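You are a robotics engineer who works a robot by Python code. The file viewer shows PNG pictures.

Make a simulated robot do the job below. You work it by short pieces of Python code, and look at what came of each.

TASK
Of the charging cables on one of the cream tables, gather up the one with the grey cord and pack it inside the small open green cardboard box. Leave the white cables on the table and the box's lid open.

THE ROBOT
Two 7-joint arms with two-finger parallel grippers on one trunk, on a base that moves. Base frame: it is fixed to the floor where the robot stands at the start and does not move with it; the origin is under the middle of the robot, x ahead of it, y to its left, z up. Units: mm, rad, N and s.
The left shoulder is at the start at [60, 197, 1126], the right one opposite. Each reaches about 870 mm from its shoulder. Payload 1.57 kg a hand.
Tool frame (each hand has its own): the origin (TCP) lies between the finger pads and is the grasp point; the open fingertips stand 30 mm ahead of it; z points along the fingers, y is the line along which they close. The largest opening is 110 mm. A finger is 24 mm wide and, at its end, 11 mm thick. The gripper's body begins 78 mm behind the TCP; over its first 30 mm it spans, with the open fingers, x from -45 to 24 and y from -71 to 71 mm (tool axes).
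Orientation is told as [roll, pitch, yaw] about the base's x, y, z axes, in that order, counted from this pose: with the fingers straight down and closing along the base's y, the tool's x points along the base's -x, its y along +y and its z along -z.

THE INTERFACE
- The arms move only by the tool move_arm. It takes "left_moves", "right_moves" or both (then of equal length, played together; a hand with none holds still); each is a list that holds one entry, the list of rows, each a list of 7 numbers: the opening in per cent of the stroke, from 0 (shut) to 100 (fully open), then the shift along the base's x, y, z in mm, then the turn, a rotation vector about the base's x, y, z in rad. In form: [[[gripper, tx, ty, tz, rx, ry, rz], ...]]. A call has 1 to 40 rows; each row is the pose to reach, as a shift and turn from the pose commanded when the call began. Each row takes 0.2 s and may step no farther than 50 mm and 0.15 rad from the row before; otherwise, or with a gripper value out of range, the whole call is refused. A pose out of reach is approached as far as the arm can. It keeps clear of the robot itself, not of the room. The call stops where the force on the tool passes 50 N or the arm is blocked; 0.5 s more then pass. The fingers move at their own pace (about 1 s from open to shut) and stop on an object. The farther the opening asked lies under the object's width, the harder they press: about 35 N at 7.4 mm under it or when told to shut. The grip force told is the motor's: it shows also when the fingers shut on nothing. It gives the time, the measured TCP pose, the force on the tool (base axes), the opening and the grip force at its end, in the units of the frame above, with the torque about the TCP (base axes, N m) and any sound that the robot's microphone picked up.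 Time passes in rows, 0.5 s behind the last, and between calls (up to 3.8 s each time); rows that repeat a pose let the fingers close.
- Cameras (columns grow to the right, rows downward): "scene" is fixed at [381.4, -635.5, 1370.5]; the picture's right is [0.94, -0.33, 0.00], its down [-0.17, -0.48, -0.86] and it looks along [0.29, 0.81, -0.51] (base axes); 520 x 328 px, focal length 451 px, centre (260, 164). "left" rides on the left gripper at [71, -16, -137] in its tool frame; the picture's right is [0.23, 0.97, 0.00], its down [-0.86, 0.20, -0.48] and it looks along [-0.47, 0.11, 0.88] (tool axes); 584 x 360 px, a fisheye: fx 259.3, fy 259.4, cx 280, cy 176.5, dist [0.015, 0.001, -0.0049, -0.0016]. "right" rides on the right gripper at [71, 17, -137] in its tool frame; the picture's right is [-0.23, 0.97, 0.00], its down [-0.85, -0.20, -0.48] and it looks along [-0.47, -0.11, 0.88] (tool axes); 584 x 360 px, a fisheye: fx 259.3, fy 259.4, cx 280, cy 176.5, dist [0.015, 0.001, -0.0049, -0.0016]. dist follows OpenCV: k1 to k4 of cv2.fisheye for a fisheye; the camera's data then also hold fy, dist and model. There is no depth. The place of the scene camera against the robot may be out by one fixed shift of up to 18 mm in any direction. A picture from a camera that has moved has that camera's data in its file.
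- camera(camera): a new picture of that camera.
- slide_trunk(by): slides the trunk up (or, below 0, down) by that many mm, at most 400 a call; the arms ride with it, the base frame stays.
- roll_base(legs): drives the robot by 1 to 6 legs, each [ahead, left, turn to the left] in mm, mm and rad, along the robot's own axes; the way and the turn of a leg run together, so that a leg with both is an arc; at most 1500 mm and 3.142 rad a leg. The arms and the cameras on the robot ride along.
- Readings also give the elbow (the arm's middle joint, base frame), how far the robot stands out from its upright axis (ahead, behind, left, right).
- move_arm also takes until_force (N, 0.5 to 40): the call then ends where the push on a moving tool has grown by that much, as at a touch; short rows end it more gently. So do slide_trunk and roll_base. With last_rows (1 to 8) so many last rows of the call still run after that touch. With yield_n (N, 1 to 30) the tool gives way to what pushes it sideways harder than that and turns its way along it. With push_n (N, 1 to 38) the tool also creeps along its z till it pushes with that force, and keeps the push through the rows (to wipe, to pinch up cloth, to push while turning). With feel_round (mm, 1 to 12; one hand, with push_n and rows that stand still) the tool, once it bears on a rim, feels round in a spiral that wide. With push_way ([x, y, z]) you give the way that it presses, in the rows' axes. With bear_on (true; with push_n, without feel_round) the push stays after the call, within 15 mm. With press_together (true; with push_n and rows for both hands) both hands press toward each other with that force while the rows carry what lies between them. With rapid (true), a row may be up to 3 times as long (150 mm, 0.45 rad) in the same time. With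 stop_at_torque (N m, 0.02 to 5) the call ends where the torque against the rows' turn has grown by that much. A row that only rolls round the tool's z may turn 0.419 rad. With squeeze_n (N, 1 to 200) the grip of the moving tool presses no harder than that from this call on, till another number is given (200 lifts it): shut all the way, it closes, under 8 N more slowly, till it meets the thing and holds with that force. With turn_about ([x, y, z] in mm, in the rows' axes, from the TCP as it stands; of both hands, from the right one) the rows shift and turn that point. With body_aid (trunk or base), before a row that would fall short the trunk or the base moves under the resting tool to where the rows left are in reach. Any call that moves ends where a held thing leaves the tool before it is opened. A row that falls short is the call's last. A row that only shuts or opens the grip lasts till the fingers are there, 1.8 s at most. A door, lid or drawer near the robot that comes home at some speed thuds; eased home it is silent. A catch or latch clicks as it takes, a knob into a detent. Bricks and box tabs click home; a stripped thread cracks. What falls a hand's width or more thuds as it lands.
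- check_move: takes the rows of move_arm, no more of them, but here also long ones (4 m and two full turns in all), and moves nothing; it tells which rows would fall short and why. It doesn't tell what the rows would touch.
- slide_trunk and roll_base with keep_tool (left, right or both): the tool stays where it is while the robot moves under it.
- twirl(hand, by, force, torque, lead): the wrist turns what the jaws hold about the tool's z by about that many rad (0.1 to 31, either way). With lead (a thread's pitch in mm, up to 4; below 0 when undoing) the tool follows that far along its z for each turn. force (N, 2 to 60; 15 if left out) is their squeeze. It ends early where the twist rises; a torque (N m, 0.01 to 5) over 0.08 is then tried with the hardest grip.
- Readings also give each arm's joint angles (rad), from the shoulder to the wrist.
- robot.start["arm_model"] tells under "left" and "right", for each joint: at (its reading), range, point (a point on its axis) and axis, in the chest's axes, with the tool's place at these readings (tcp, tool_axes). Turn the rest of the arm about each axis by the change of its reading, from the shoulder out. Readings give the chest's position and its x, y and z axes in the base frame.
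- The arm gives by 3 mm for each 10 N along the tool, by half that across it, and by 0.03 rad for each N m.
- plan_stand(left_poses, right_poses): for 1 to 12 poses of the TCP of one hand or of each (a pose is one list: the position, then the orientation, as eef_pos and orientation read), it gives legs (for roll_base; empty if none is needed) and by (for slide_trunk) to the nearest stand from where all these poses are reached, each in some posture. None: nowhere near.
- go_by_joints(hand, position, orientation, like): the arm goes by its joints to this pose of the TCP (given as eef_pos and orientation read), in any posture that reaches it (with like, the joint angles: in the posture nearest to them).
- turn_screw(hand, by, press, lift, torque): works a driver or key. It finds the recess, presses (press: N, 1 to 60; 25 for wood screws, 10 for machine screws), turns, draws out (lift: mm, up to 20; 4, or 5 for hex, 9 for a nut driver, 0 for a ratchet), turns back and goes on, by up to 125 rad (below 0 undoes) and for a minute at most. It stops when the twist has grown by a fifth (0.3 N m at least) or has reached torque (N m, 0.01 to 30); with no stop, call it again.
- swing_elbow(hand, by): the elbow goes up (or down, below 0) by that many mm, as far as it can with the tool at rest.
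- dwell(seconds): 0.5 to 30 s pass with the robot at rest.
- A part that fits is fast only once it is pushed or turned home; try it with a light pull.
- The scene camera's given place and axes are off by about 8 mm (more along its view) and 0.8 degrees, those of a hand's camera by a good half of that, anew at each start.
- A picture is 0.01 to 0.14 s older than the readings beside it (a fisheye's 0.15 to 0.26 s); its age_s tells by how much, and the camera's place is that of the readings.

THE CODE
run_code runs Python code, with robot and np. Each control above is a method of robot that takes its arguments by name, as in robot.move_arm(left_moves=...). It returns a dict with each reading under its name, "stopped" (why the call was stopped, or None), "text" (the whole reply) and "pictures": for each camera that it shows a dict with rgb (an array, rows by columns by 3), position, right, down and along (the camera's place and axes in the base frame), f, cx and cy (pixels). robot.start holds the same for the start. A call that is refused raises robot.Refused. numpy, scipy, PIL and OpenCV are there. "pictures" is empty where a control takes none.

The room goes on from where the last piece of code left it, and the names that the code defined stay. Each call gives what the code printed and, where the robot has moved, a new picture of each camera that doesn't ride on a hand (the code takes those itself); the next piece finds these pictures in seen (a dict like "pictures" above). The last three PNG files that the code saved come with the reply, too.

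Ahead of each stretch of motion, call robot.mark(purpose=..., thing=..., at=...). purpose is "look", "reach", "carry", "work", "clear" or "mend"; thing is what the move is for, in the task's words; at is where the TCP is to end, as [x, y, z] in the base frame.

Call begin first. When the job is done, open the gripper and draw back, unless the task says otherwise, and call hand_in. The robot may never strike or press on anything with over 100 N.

Request:
begin()

```text
The code runs in /workdir/runs/start0.
time_s: 0.0
left_eef_pos: [517.3, 380.9, 1048.4]
left_orientation: [-0.001, 0.0, 0.0]
left_force: [-0.1, -0.4, -0.6]
left_wrist_torque: [0.02, 0.0, 0.01]
left_opening: 110.1
left_gripper_force: 0.2
left_joint angles: [0.365, 0.538, -0.026, 1.41, 0.014, 1.194, -0.391]
left_elbow: [236.7, 264.3, 1374.7]
right_eef_pos: [363.5, -115.7, 1032.0]
right_orientation: [-0.001, 0.002, 0.0]
right_force: [-0.2, 0.8, -0.9]
right_wrist_torque: [-0.01, 0.02, -0.01]
right_opening: 109.9
right_gripper_force: 0.1
right_joint angles: [-0.192, 0.028, 0.073, 2.194, -0.003, 0.918, 0.267]
right_elbow: [104.9, -184.5, 1434.6]
trunk travel left (down, up): [-621.0, 369.0]
robot x, y, heading: [-0.6, -0.6, 0.002]
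stands out: [565.0, 290.0, 452.0, 275.0]
chest position: [2.6, 0.4, 1125.1]
chest axes: [[1.0, 0.0, -0.0019], [0.0, 1.0, -0.0009], [0.0019, 0.0009, 1.0]]
at 0 s; pictures: scene
```

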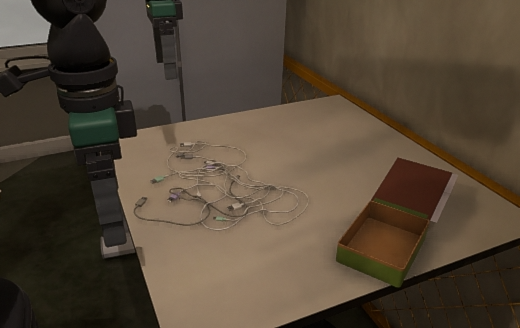

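```python
from PIL import Image
import cv2
print(robot.start.keys())
def save(p,name,scale=2,crop=None):
    im=Image.fromarray(p['rgb'])
    if crop: im=im.crop(crop)
    im=im.resize((int(im.width*scale),int(im.height*scale)),Image.LANCZOS)
    im.save(name)
P={}
for c in ['scene','left','right']:
    r=robot.camera(camera=c)
    P[c]=r['pictures'][c]
    print({k:v for k,v in P[c].items() if k!='rgb'})
save(P['scene'],'s.png',6,(120,125,330,245))
save(P['left'],'l.png',2)
save(P['right'],'r.png',2)
print(robot.start['arm_model'])
```

```text
dict_keys(['stopped', 'text', 'time_s', 'left_eef_pos', 'left_orientation', 'left_force', 'left_wrist_torque', 'left_opening', 'left_gripper_force', 'left_joint angles', 'left_elbow', 'right_eef_pos', 'right_orientation', 'right_force', 'right_wrist_torque', 'right_opening', 'right_gripper_force', 'right_joint angles', 'right_elbow', 'trunk travel left (down, up)', 'robot x, y, heading', 'stands out', 'chest position', 'chest axes', 'pictures', 'arm_model'])
{'position': array([ 381.4, -635.5, 1370.5]), 'right': array([ 0.9432, -0.3322,  0.    ]), 'down': array([-0.1678, -0.4766, -0.863 ]), 'along': array([ 0.2866,  0.814 , -0.5053]), 'f': 450.6, 'cx': 260.0, 'cy': 164.0, 'age_s': 0.044}
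{'position': array([ 445. ,  364.3, 1185.3]), 'right': array([-2.260e-01,  9.741e-01,  2.000e-04]), 'down': array([0.8558, 0.1984, 0.4778]), 'along': array([ 0.4653,  0.1082, -0.8785]), 'f': 259.3, 'cx': 280.0, 'cy': 176.5, 'fy': 259.4, 'dist': array([ 0.015 ,  0.001 , -0.0049, -0.0016]), 'model': 'fisheye', 'age_s': 0.187}
{'position': array([ 293.5,  -97.2, 1170.1]), 'right': array([ 0.2265,  0.974 , -0.002 ]), 'down': array([ 0.8556, -0.198 ,  0.4782]), 'along': array([ 0.4654, -0.1101, -0.8783]), 'f': 259.3, 'cx': 280.0, 'cy': 176.5, 'fy': 259.4, 'dist': array([ 0.015 ,  0.001 , -0.0049, -0.0016]), 'model': 'fisheye', 'age_s': 0.24}
{'left': {'at': [0.36408, 0.53721, -0.02583, 1.40988, 0.01466, 1.19381, -0.39165], 'range': [[-2.25147, 2.25147], [-0.31416, 2.70526], [-2.56563, 2.56563], [0.03491, 2.56563], [-2.86234, 2.86234], [-2.00713, 2.00713], [-3.00197, 3.00197]], 'point': [[58.0, 196.3, -98.7], [57.8, 196.2, 1.3], [102.2, 213.1, 81.4], [234.0, 264.3, 250.4], [331.4, 303.9, 247.2], [512.4, 378.6, 170.4], [512.6, 378.7, 100.4]], 'axis': [[-0.0019, -0.0009, 1.0], [-0.356, 0.9345, 0.0001], [-0.4765, -0.1814, -0.8602], [-0.3767, 0.9262, 0.0133], [-0.8605, -0.3552, 0.3653], [-0.3817, 0.9243, -0.0003], [-0.003, -0.0009, 1.0]], 'slides': [False, False, False, False, False, False, False], 'tcp': [513.2, 378.9, -72.6], 'tool_axes': [[-1.0, 0.0, -0.003], [0.0, 1.0, 0.0009], [0.003, 0.0009, -1.0]]}, 'right': {'at': [-0.19216, 0.02775, 0.07295, 2.1944, -0.00314, 0.91874, 0.26704], 'range': [[-2.25147, 2.25147], [-0.31416, 2.70526], [-2.56563, 2.56563], [0.03491, 2.56563], [-2.86234, 2.86234], [-2.00713, 2.00713], [-3.00197, 3.00197]], 'point': [[58.0, -198.1, -99.1], [57.8, -198.2, 0.9], [60.2, -197.8, 94.1], [99.9, -187.5, 310.5], [196.7, -161.1, 278.9], [358.4, -116.9, 151.8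], [358.6, -116.9, 81.8]], 'axis': [[0.0019, 0.0009, -1.0], [-0.1911, 0.9816, 0.0005], [0.0253, 0.0044, 0.9997], [-0.2621, 0.965, 0.0024], [0.7684, 0.2102, -0.6045], [-0.264, 0.9645, -0.0001], [0.0028, 0.0006, -1.0]], 'slides': [False, False, False, False, False, False, False], 'tcp': [359.0, -116.8, -91.2], 'tool_axes': [[-1.0, -0.0001, -0.0028], [-0.0001, 1.0, 0.0006], [0.0028, 0.0006, -1.0]]}}
at 0 s; pictures: s.png, l.png, r.png
```

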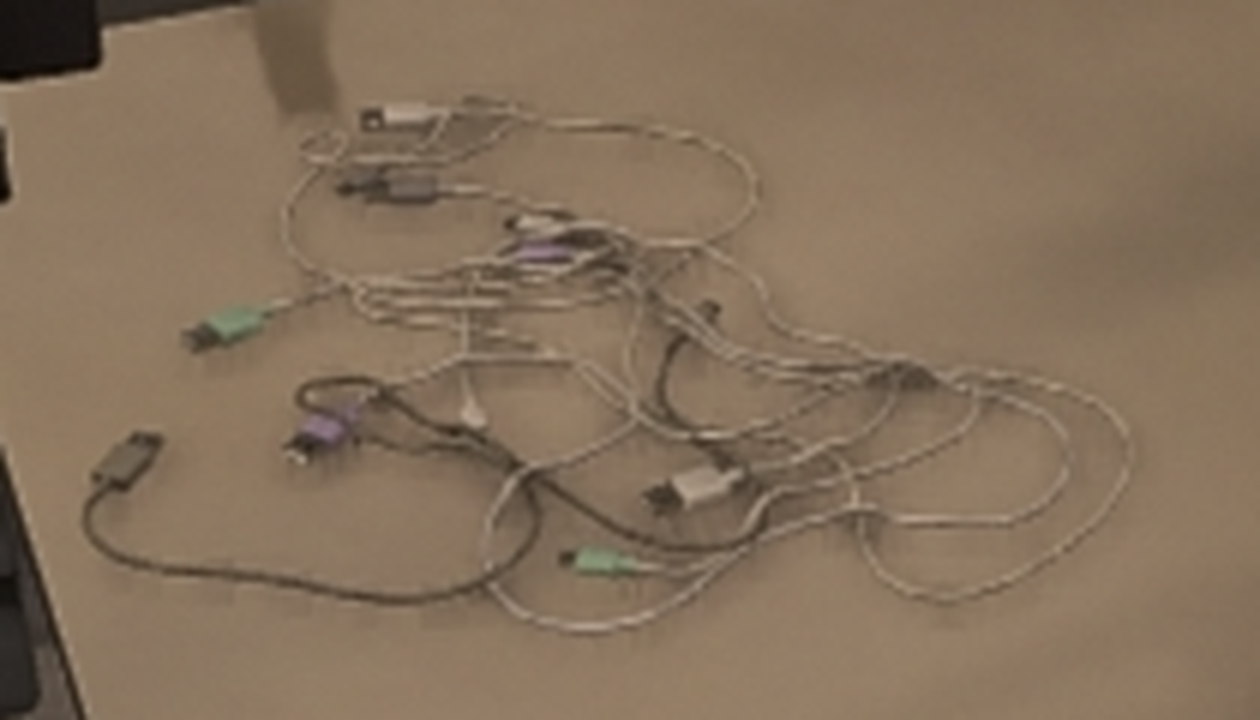

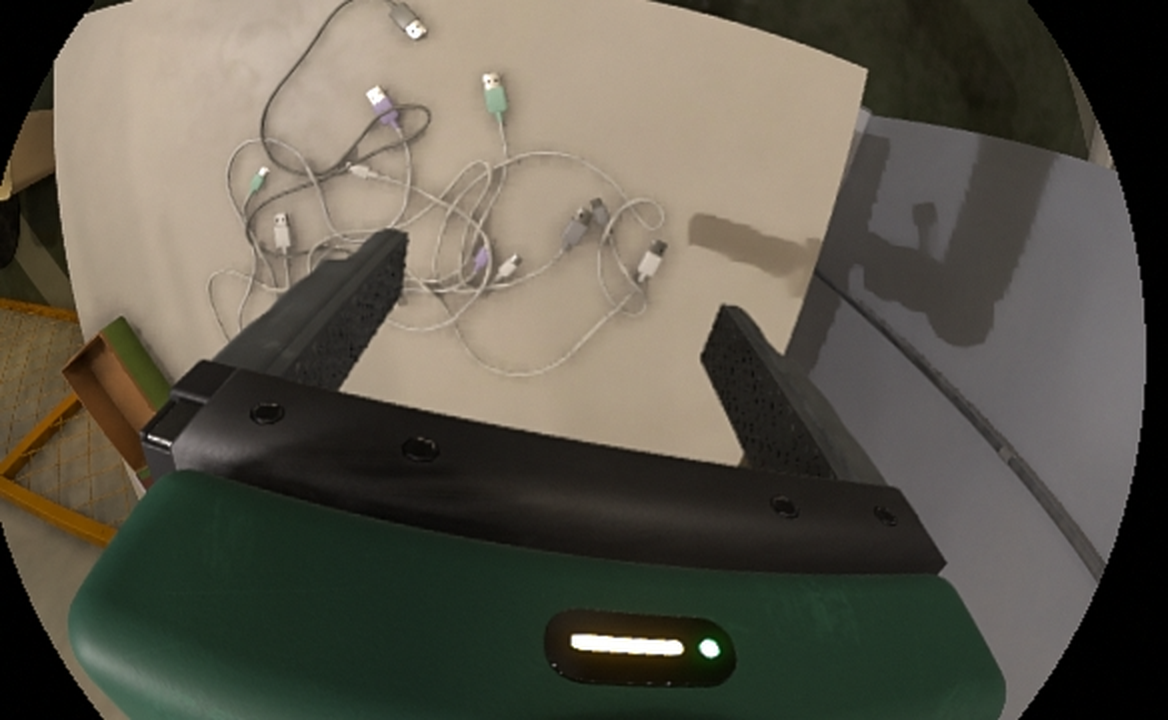

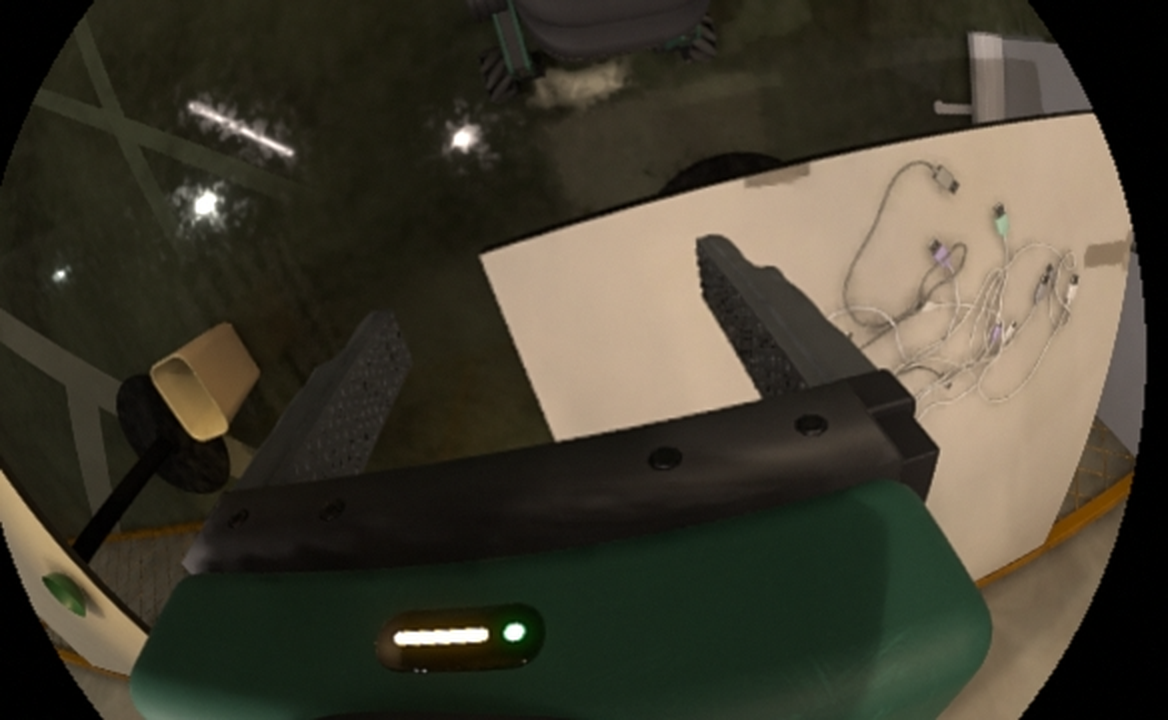

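```python
def ray(p,u,v):
    x=(u-p['cx'])/p['f']; y=(v-p['cy'])/p.get('fy',p['f'])
    if p.get('model')=='fisheye':
        td=np.hypot(x,y); k=p['dist']; t=td
        for _ in range(20):
            t=td/(1+k[0]*t**2+k[1]*t**4+k[2]*t**6+k[3]*t**8)
        s=np.sin(t)/max(td,1e-9)
        d=np.array([x*s,y*s,np.cos(t)])
    else:
        d=np.array([x,y,1.]); d/=np.linalg.norm(d)
    return np.array(p['position'],float), d[0]*p['right']+d[1]*p['down']+d[2]*p['along']
def proj(p,X):
    X=np.asarray(X,float); D=X-p['position']
    x=D@p['right']; y=D@p['down']; z=D@p['along']
    if p.get('model')=='fisheye':
        r=np.hypot(x,y); t=np.arctan2(r,z); k=p['dist']
        td=t*(1+k[0]*t**2+k[1]*t**4+k[2]*t**6+k[3]*t**8)
        s=td/np.maximum(r,1e-9)
        return np.stack([p['cx']+p['f']*x*s,p['cy']+p['fy']*y*s],-1)
    return np.stack([p['cx']+p['f']*x/z,p['cy']+p['f']*y/z],-1)
def onz(p,u,v,z):
    o,d=ray(p,u,v); return o+d*(z-o[2])/d[2]
def tri(obs):
    A=np.zeros((3,3)); b=np.zeros(3); R=[]
    for p,u,v in obs:
        o,d=ray(p,u,v); M=np.eye(3)-np.outer(d,d); A+=M; b+=M@o; R.append((o,M))
    X=np.linalg.solve(A,b)
    return X,[round(float(np.linalg.norm(M@(X-o))),1) for o,M in R]
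def cam(c,n=1):
    ps=[robot.camera(camera=c)['pictures'][c] for _ in range(n)]
    p=dict(ps[-1]); p['rgb']=np.clip(np.mean([q['rgb'].astype(float) for q in ps],0)+.5,0,255).astype(np.uint8)
    return p
np.set_printoptions(precision=1,suppress=True)
for c in P: P[c]=cam(c,8)
S,L,R=P['scene'],P['left'],P['right']
def sc(u,v): return (120+u/6-0.5+1/12,125+v/6-0.5+1/12)
for n,s,l,r in [('greyplug',(125,462),(403,17),(944,178)),('green',(235,325),(496,102),(1002,226)),('purple',(325,430),(386,112),(942,258)),('white',(410,117),(650,265),(1073,295))]:
    print(n,tri([(S,*sc(*s)),(L,l[0]/2,l[1]/2),(R,r[0]/2,r[1]/2)]),tri([(L,l[0]/2,l[1]/2),(R,r[0]/2,r[1]/2)]))
save(L,'l.png',6,(90,0,290,170))
save(R,'r.png',6,(400,70,560,220))
save(S,'s.png',8,(125,135,320,240))
```

```text
greyplug (array([405.4, 233.1, 781.9]), [6.2, 2.2, 6.7]) (array([406.4, 232. , 772.9]), [0.5, 0.5])
green (array([459.7, 317.4, 781.7]), [6.1, 2.2, 6.6]) (array([462.2, 317.7, 772.6]), [0.7, 0.7])
purple (array([481.5, 233. , 781.2]), [5.4, 2.3, 5.8]) (array([484.3, 232.2, 773.7]), [0.9, 0.9])
white (array([559.9, 465.7, 785.9]), [4.9, 1.0, 5.6]) (array([563. , 468.8, 776.9]), [0.2, 0.2])
at 0 s; pictures: l.png, r.png, s.png
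```

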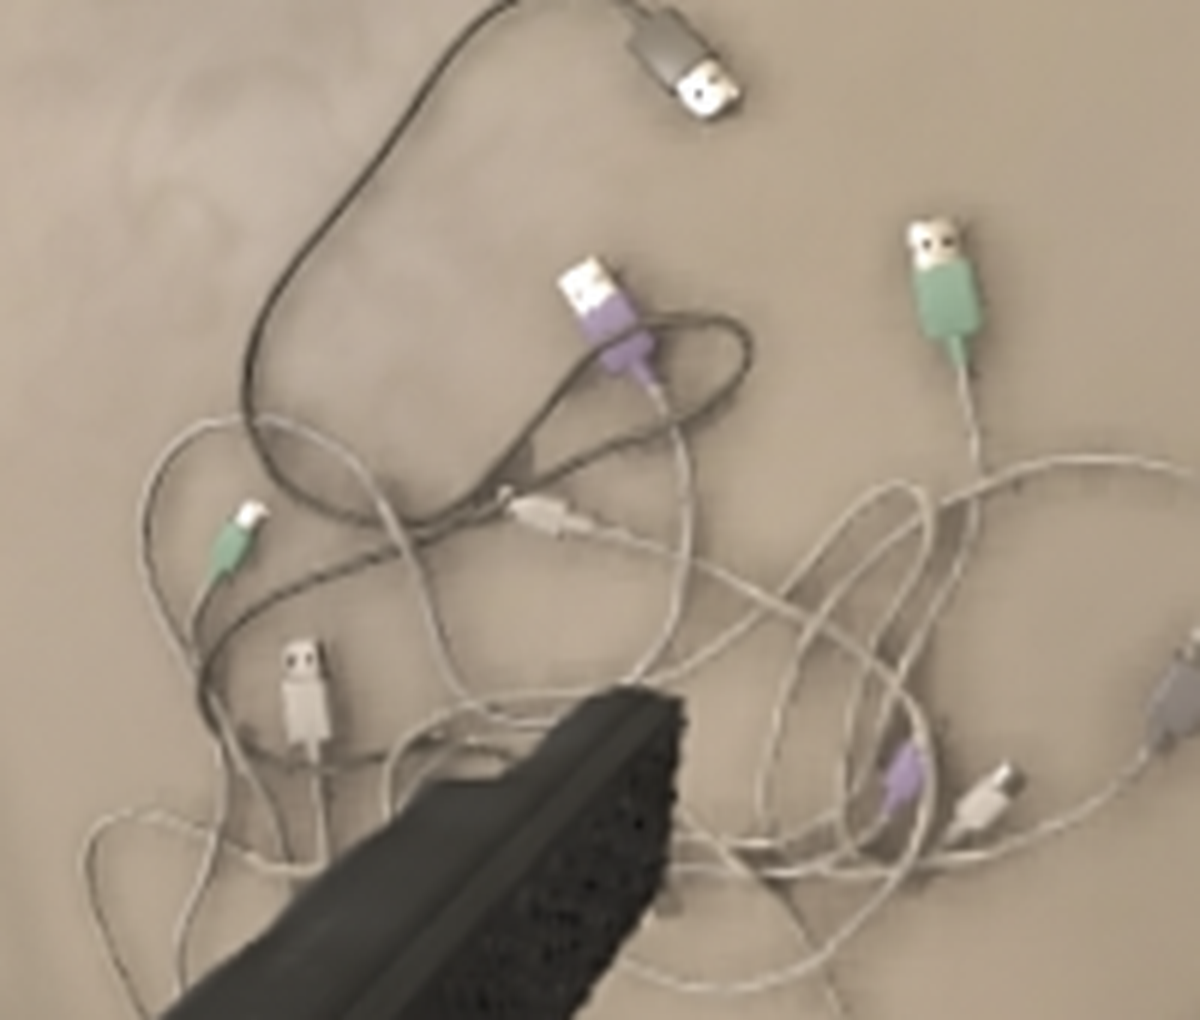

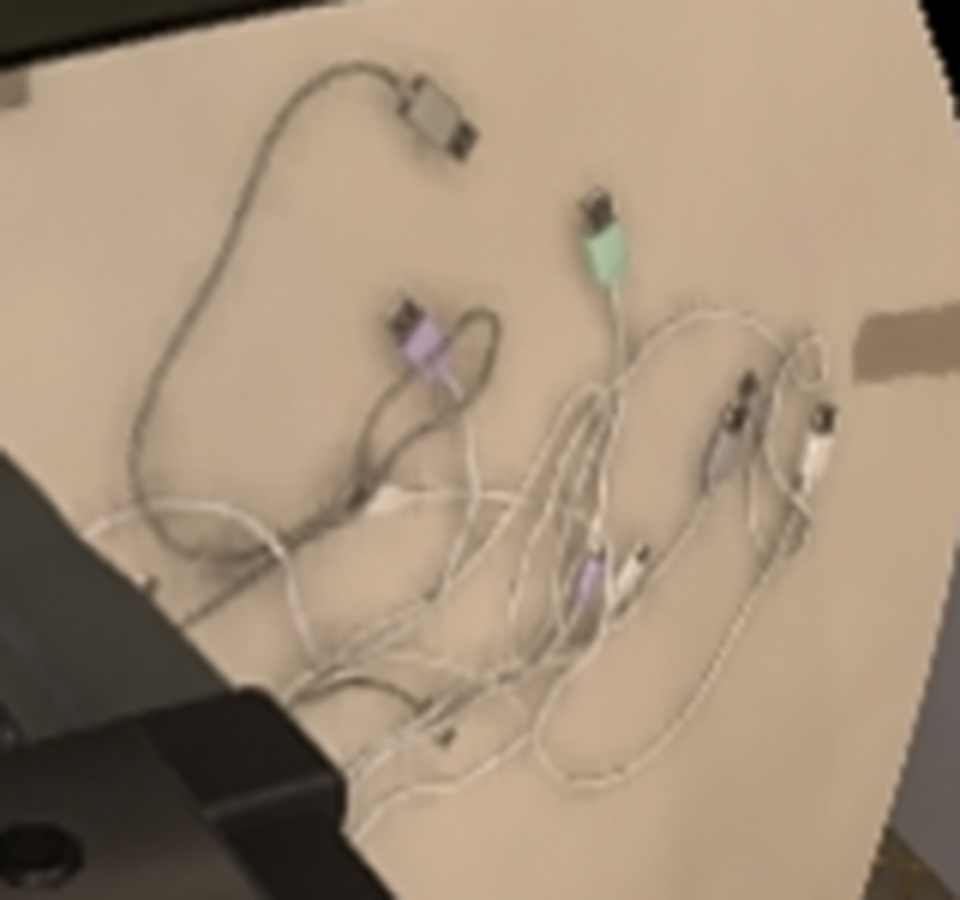

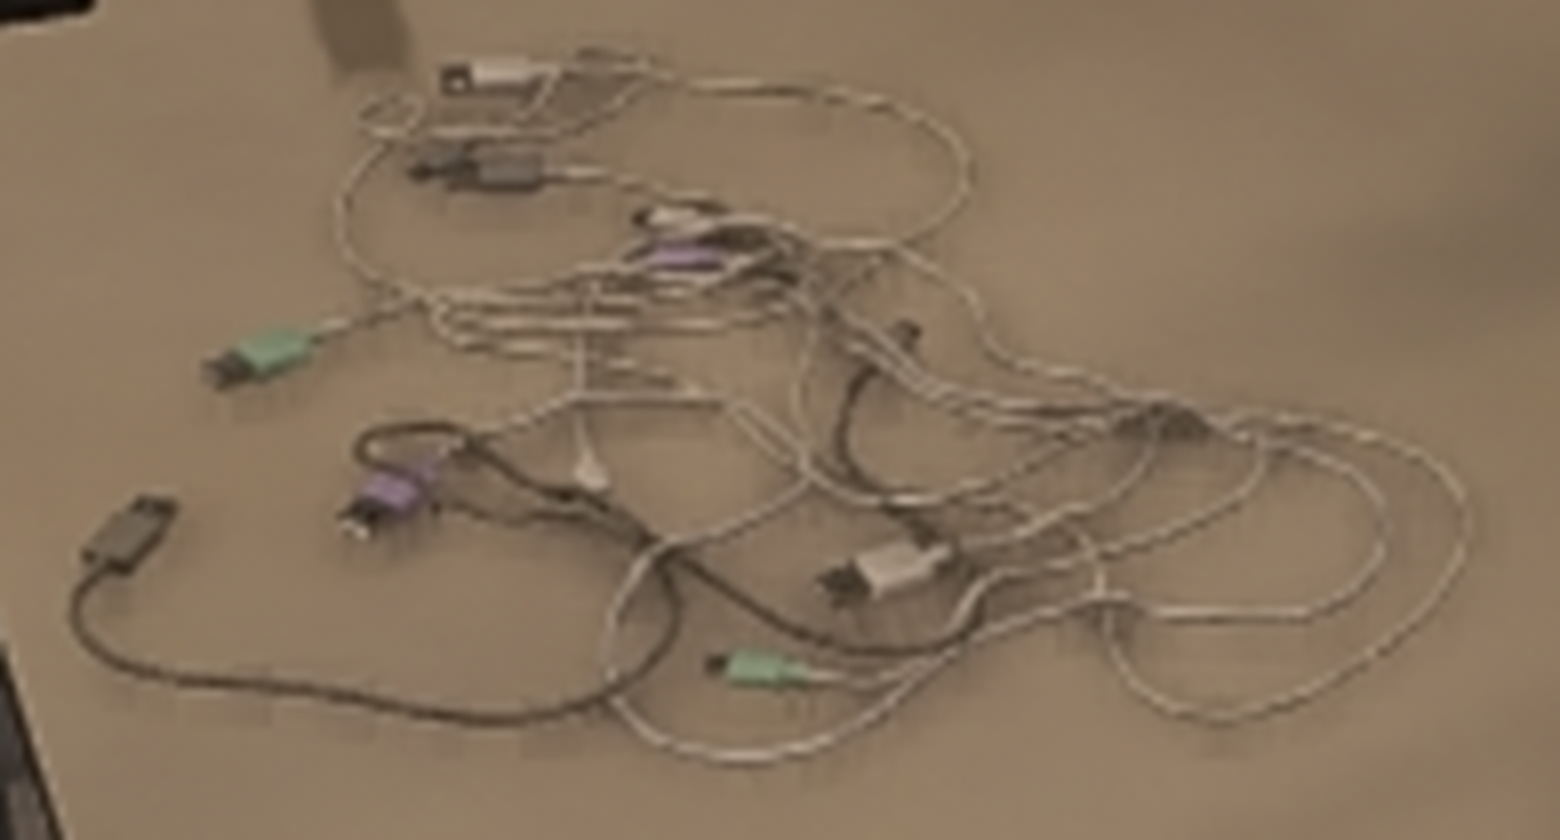

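```python
def ortho(p,x0,x1,y0,y1,z,s=3,grid=50):
    # image up=+x, left=+y
    xs=np.arange(x1,x0,-1/s); ys=np.arange(y1,y0,-1/s)
    XX,YY=np.meshgrid(xs,ys,indexing='ij')
    uv=proj(p,np.stack([XX,YY,np.full_like(XX,z)],-1)).astype(np.float32)
    im=cv2.remap(p['rgb'],uv[...,0],uv[...,1],cv2.INTER_LANCZOS4)
    im=np.ascontiguousarray(im)
    if grid:
        for x in range(int(np.ceil(x0/grid))*grid,int(x1)+1,grid):
            r=int((x1-x)*s); cv2.line(im,(0,r),(12,r),(255,0,0),1); cv2.putText(im,str(x),(14,r+4),0,.45,(255,0,0),1)
            for y in range(int(np.ceil(y0/grid))*grid,int(y1)+1,grid):
                c=int((y1-y)*s); cv2.circle(im,(c,r),1,(255,0,0),-1)
        for y in range(int(np.ceil(y0/grid))*grid,int(y1)+1,grid):
            c=int((y1-y)*s); cv2.line(im,(c,0),(c,12),(255,0,0),1); cv2.putText(im,str(y),(c-12,26),0,.45,(255,0,0),1)
    return im
# scene correction
pts={'g':((125,462),[406.4,232,772.9]),'gr':((235,325),[462.2,317.7,772.6]),'p':((325,430),[484.3,232.2,773.7]),'w':((410,117),[563,468.8,776.9])}
for k,(s,X) in pts.items(): print(np.array(sc(*s)),proj(S,X),onz(S,*sc(*s),773))
Image.fromarray(ortho(L,350,750,50,400,772,3)).save('l.png')
Image.fromarray(ortho(R,350,750,50,400,772,3)).save('r.png')
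save(S,'s.png',7,(325,145,470,295))
```

```text
[140.4 201.6] [142.6 207.5] [404.5 257.1 773. ]
[158.8 178.8] [161.6 183.7] [458.9 342.2 773. ]
[173.8 196.3] [177.  200.6] [480.5 253.2 773. ]
[187.9 144.1] [189.6 148. ] [564.5 500.5 773. ]
at 0 s; pictures: l.png, r.png, s.png
```

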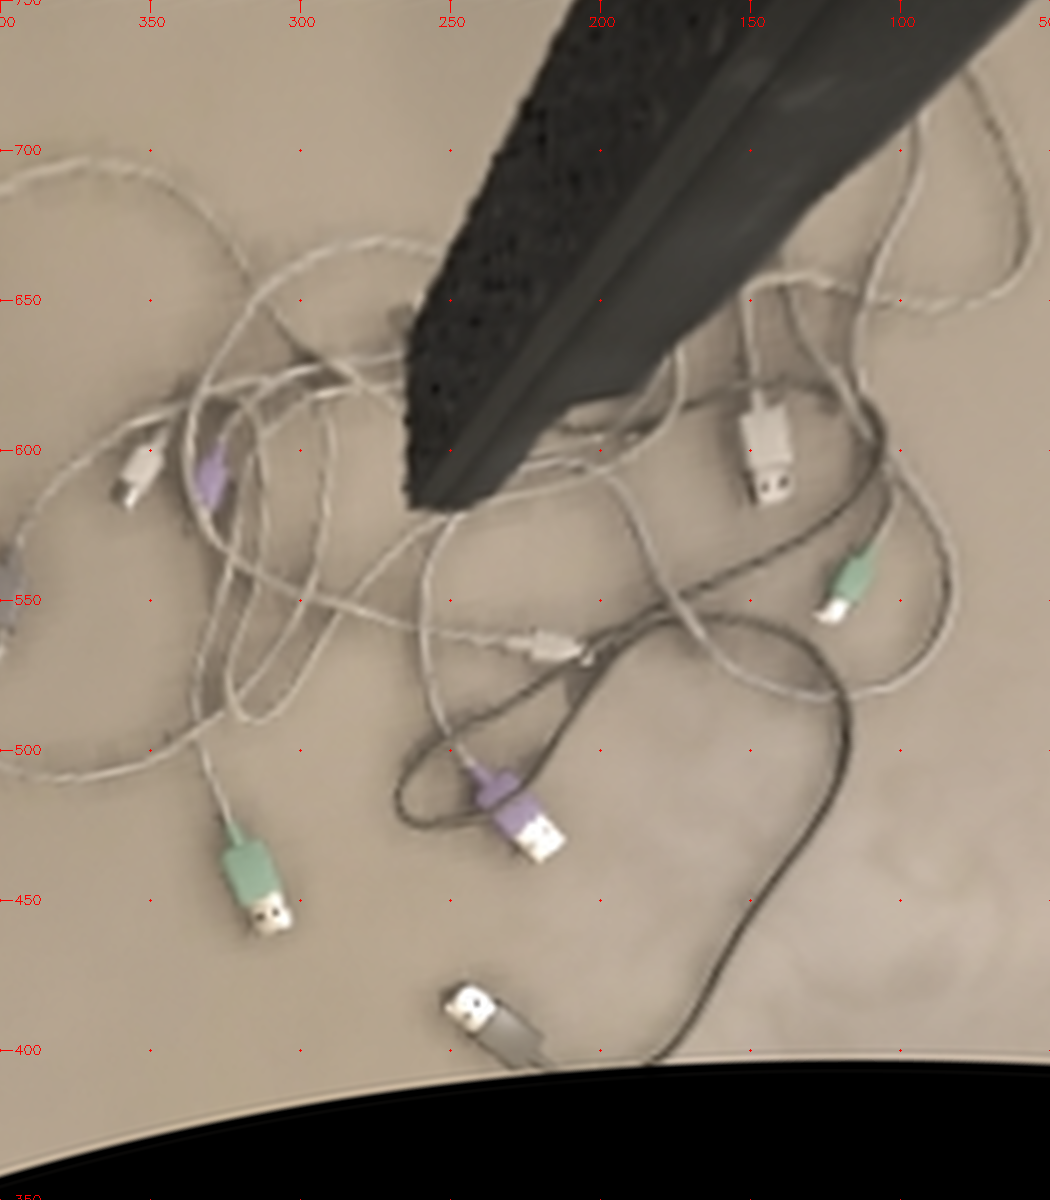

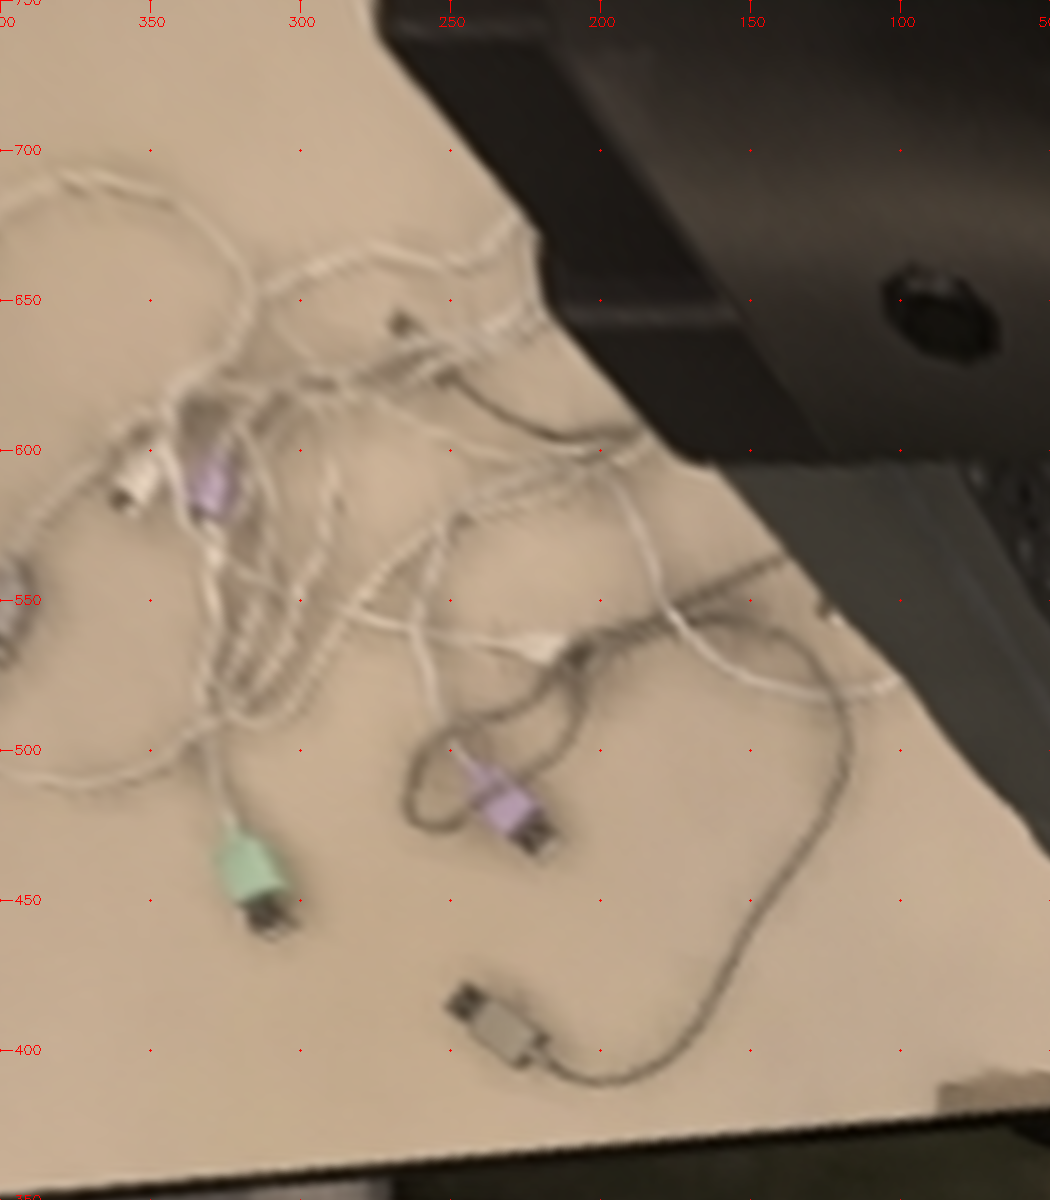

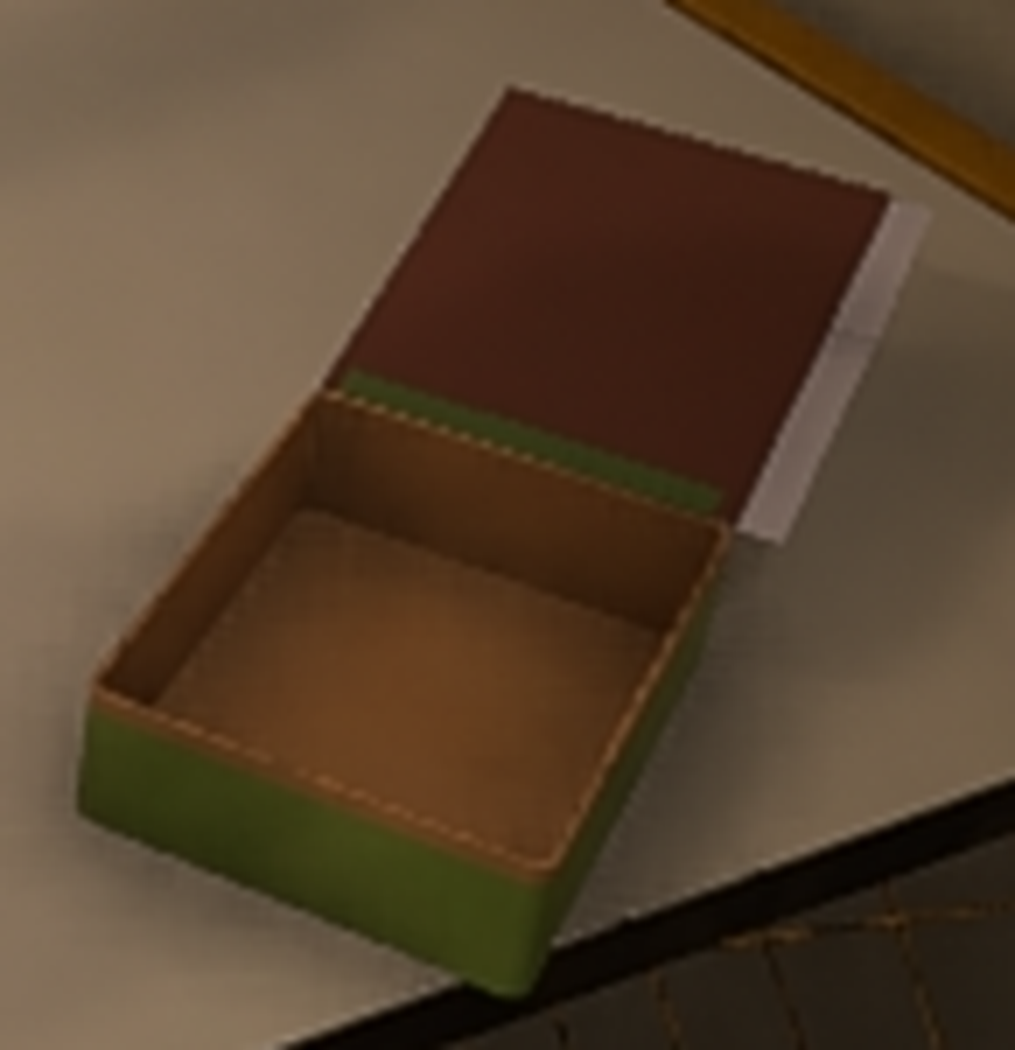

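```python
from scipy.optimize import least_squares
from scipy.spatial.transform import Rotation as Rot
def adj(p,x):
    q=dict(p); Rm=Rot.from_rotvec(x[3:6]).as_matrix()
    q['position']=p['position']+x[:3]
    for k in ['right','down','along']: q[k]=Rm@p[k]
    return q
def sc2(u,v): return (125+(u+.5)/8-0.5,135+(v+.5)/8-0.5)
cor=[(sc(*s),X) for s,X in pts.values()]+[(sc2(755,667),[557,116,772]),(sc2(895,567),[604,145,773]),(sc2(680,258),[591,330,773]),(sc2(905,330),[643,267,771])]
def res(x):
    q=adj(S,x)
    return np.concatenate([np.concatenate([(proj(q,X)-np.array(u))/0.7 for u,X in cor]),x[:3]/10,x[3:]/0.01])
o=least_squares(res,np.zeros(6),x_scale=[10]*3+[.01]*3); xs=o.x; print(xs[:3],xs[3:]*1000,o.fun)
S2=adj(S,xs)
def sb(u,v): return (325+(u+.5)/7-.5,145+(v+.5)/7-.5)
print('bottom near-left',onz(S2,*sb(78,808),768),'bottom near right',onz(S2,*sb(522,1003),768),'inner far-left',onz(S2,*sb(305,505),770))
for z in [810,820,830]:
    print(z,[onz(S2,*sb(*c),z) for c in [(92,688),(545,880),(732,525),(322,390)]])
print('lid',[onz(S2,*sb(*c),z) for c in [(510,88),(890,195)] for z in (820,860,900)])
print('table',[onz(S2,*c,768) for c in [(340,95),(120,138),(160,327),(272,327),(519,221),(519,212)]])
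print('table corner R',onz(R,241,128,768),onz(L,433,35,768))
save(L,'l.png',8,(15,145,105,260))
Image.fromarray(ortho(S2,300,1200,-300,550,770,1.3)).save('s.png')
Image.fromarray(ortho(S2,350,850,0,400,772,2.6)).save('s2.png')
```

```text
[  1.9  -3.1 -15.8] [ 2.1  3.4 -3.7] [-0.3  0.9  0.9 -0.1  1.5 -1.5 -0.6 -1.1 -0.1  0.5 -0.5  0.8  0.3  0.1
 -1.3  0.5  0.2 -0.3 -1.6  0.2  0.3 -0.4]
bottom near-left [731.9 -79.6 768. ] bottom near right [ 802.8 -180.6  768. ] inner far-left [859.4  15.1 770. ]
810 [array([732. , -79.9, 810. ]), array([ 801.7, -180.9,  810. ]), array([934.9, -78.7, 810. ]), array([861.8,  18.3, 810. ])]
820 [array([725.6, -90.2, 820. ]), array([ 794. , -189.3,  820. ]), array([924.7, -89. , 820. ]), array([853. ,   6.3, 820. ])]
830 [array([ 719.2, -100.4,  830. ]), array([ 786.4, -197.7,  830. ]), array([914.6, -99.3, 830. ]), array([844.3,  -5.8, 830. ])]
lid [array([1010.5,  141.7,  820. ]), array([963.6,  83.4, 860. ]), array([916.7,  25. , 900. ]), array([1085. ,   39.4,  820. ]), array([1032.5,  -11.3,  860. ]), array([980., -62., 900.])]
table [array([1140.7,  662.2,  768. ]), array([390. , 584.9, 768. ]), array([ 395.1, -123. ,  768. ]), array([ 563.3, -183.6,  768. ]), array([1152.4, -104.2,  768. ]), array([1177.9,  -79.5,  768. ])]
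table corner R [ 404.6 -189.2  768. ] [341.9 606.4 768. ]
at 0 s; pictures: l.png, s.png, s2.png
```

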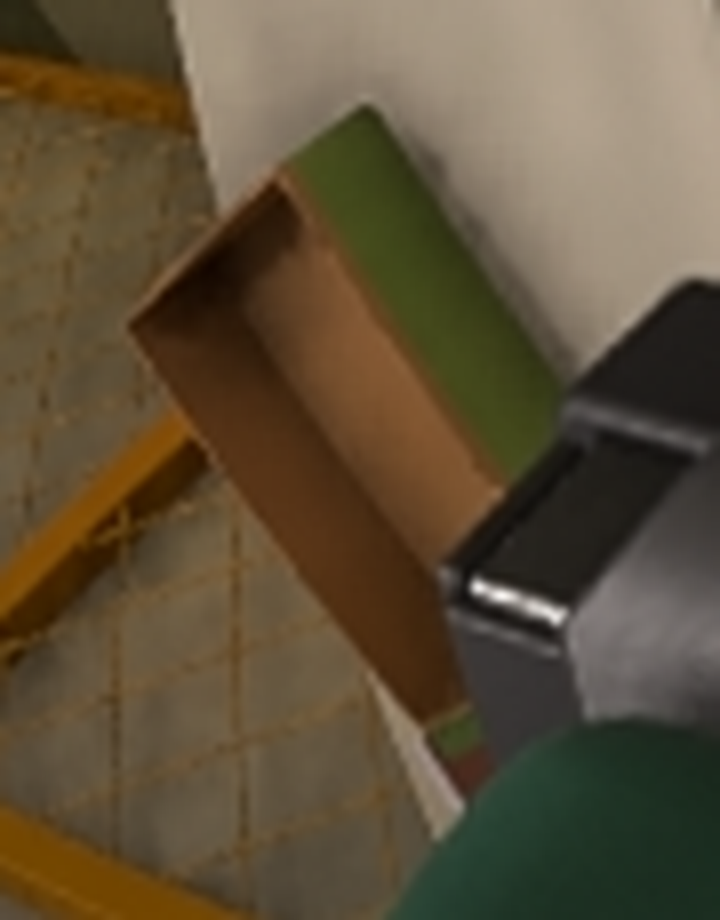

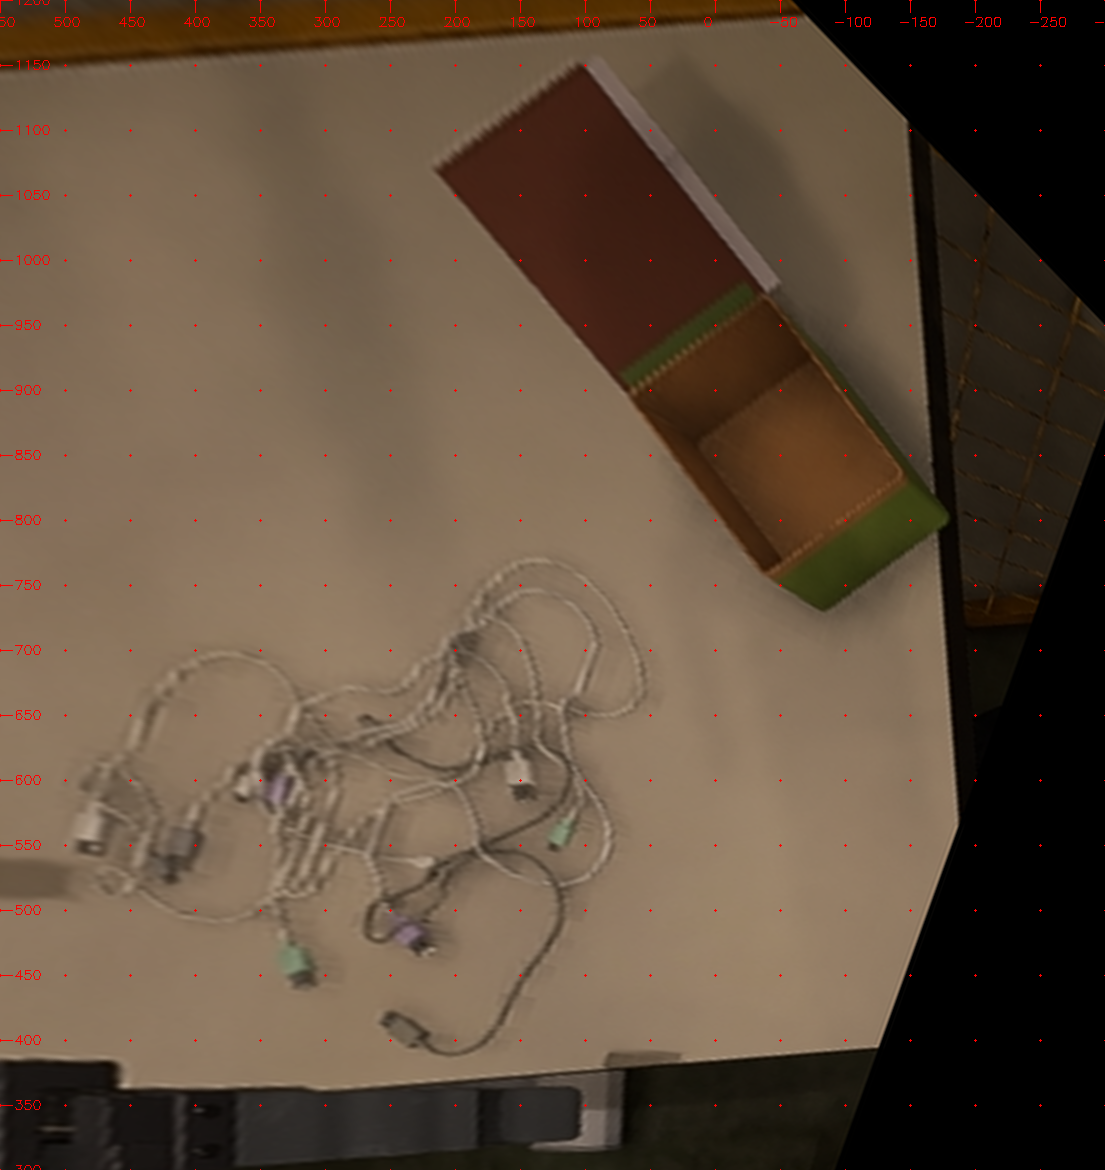

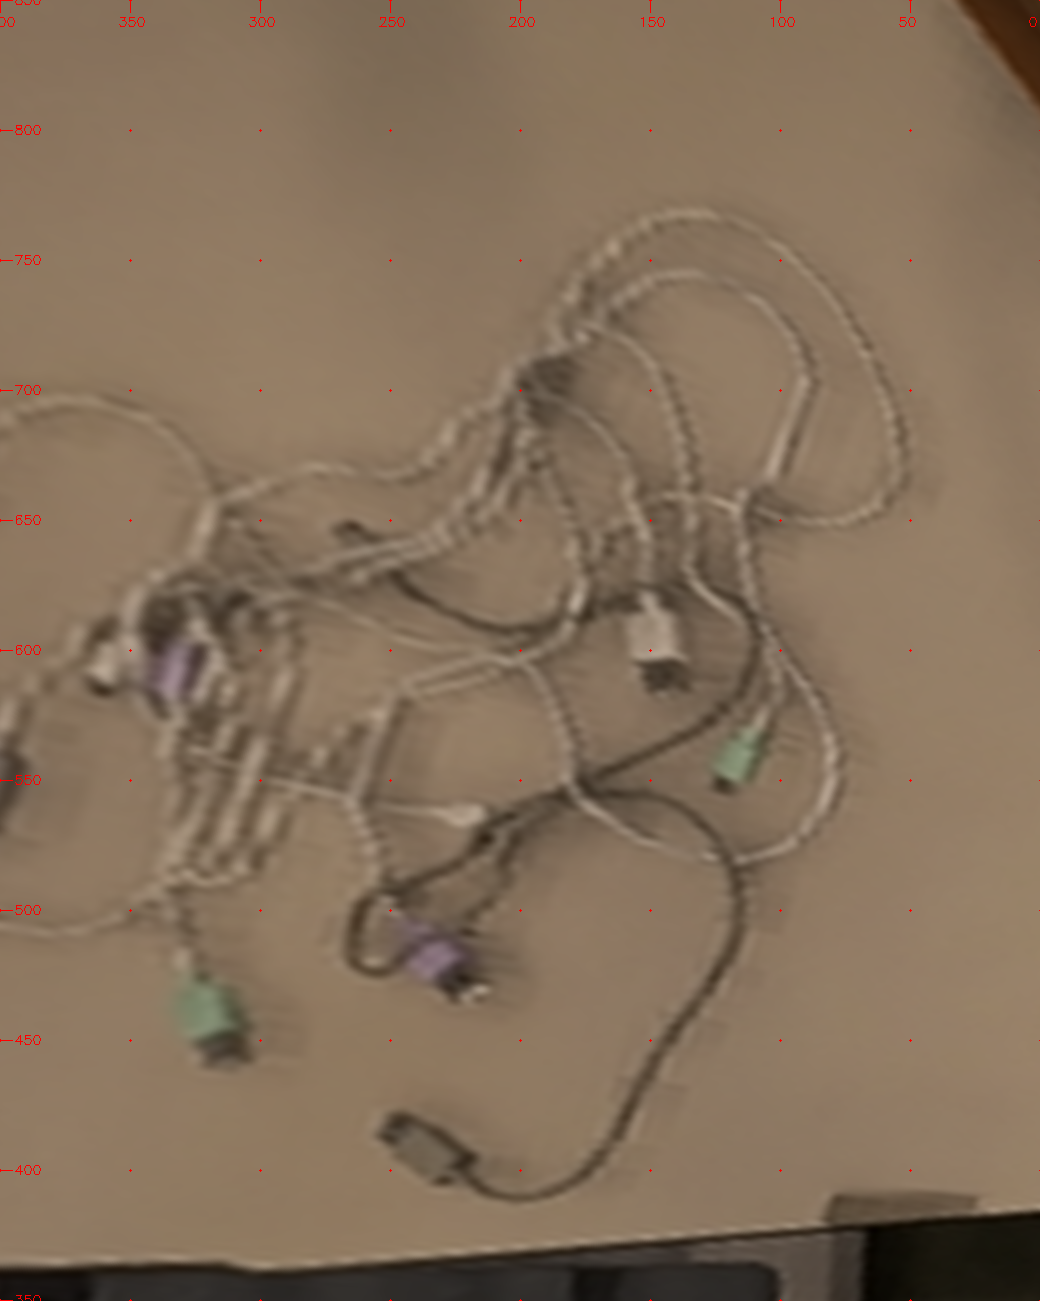

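```python
from scipy.spatial.transform import Slerp
from scipy.interpolate import PchipInterpolator
R0=np.diag([-1.,1,-1])
ST=dict(robot.start)
def upd(r):
    for k,v in r.items():
        if k!='pictures': ST[k]=v
    return r
def pose(h): return np.array(ST[h+'_eef_pos'],float), Rot.from_euler('xyz',ST[h+'_orientation'])
def E(r,p,y): return Rot.from_euler('xyz',[r,p,y])
GR={'left':100.,'right':100.}
def path(h,wps,step=40,rstep=0.12,n=None,ease=True):
    # wps: list of (pos,rot or None,grip or None)
    p0,r0=pose(h); ps=[p0]; rs=[r0]; gs=[GR[h]]
    for p,r,g in wps:
        ps.append(np.array(p,float)); rs.append(r if r is not None else rs[-1]); gs.append(g if g is not None else gs[-1])
    t=[0]
    for i in range(1,len(ps)):
        t.append(t[-1]+max(np.linalg.norm(ps[i]-ps[i-1])/step,(rs[i]*rs[i-1].inv()).magnitude()/rstep,1e-3))
    t=np.array(t); T=t[-1]
    if n is None: n=int(np.ceil(T))+(2 if ease else 0)
    w=np.ones(n)
    if ease and n>=4: w[0]=w[-1]=0.35; w[1]=w[-2]=0.75
    u=np.minimum(np.cumsum(w)/w.sum()*T,T)
    f=PchipInterpolator(t,np.array(ps)); sl=Slerp(t,Rot.concatenate(rs))
    return [[float(np.interp(x,t,gs))]+list(map(float,f(x)-p0))+list(map(float,(sl(x)*r0.inv()).as_rotvec())) for x in u]
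def show(r,hs=('left','right')):
    print('t',r.get('time_s'),'stopped',r['stopped'])
    for h in hs: print(h,r[h+'_eef_pos'],r[h+'_orientation'],'F',r[h+'_force'],'open',r[h+'_opening'],'gf',r[h+'_gripper_force'])
    for l in r['text'].split('\n'):
        if any(w in l.lower() for w in ['sound','short','heard']): print(l)
def run(left=None,right=None,**kw):
    a={}
    if left is not None: a['left_moves']=[left]
    if right is not None: a['right_moves']=[right]
    r=upd(robot.move_arm(**a,**kw))
    if left is not None: GR['left']=left[-1][0]
    if right is not None: GR['right']=right[-1][0]
    show(r,[h for h,m in (('left',left),('right',right)) if m is not None]); return r
rows=path('right',[([406,225,895],E(0,0,0.95),45)])
print(len(rows),robot.check_move(right_moves=[rows])['text'])
```

```text
12 every row is in reach
at 0 s; pictures: scene
```

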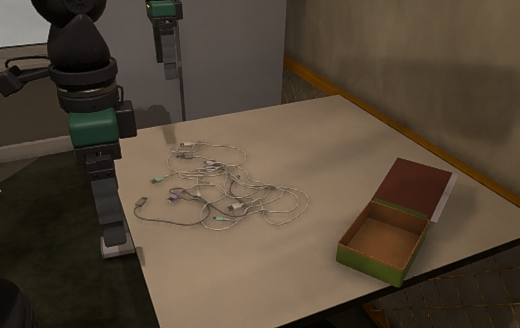

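```python
robot.mark(purpose='reach',thing='big plug of the grey cable',at=[406,232,800])
rows=path('right',[([410,222,900],E(0,0,0.95),90)])
r=run(right=rows)
R1=cam('right',6); L1=cam('left',6)
save(R1,'r.png',2)
Image.fromarray(ortho(R1,350,650,80,380,772,4)).save('r2.png')
```

```text
t 4.0 stopped None
right [406.7, 222.3, 898.8] [0.003, -0.001, 0.945] F [0.3, 0.0, 0.6] open 100.1 gf 0.0
at 4 s; pictures: scene, r.png, r2.png
```

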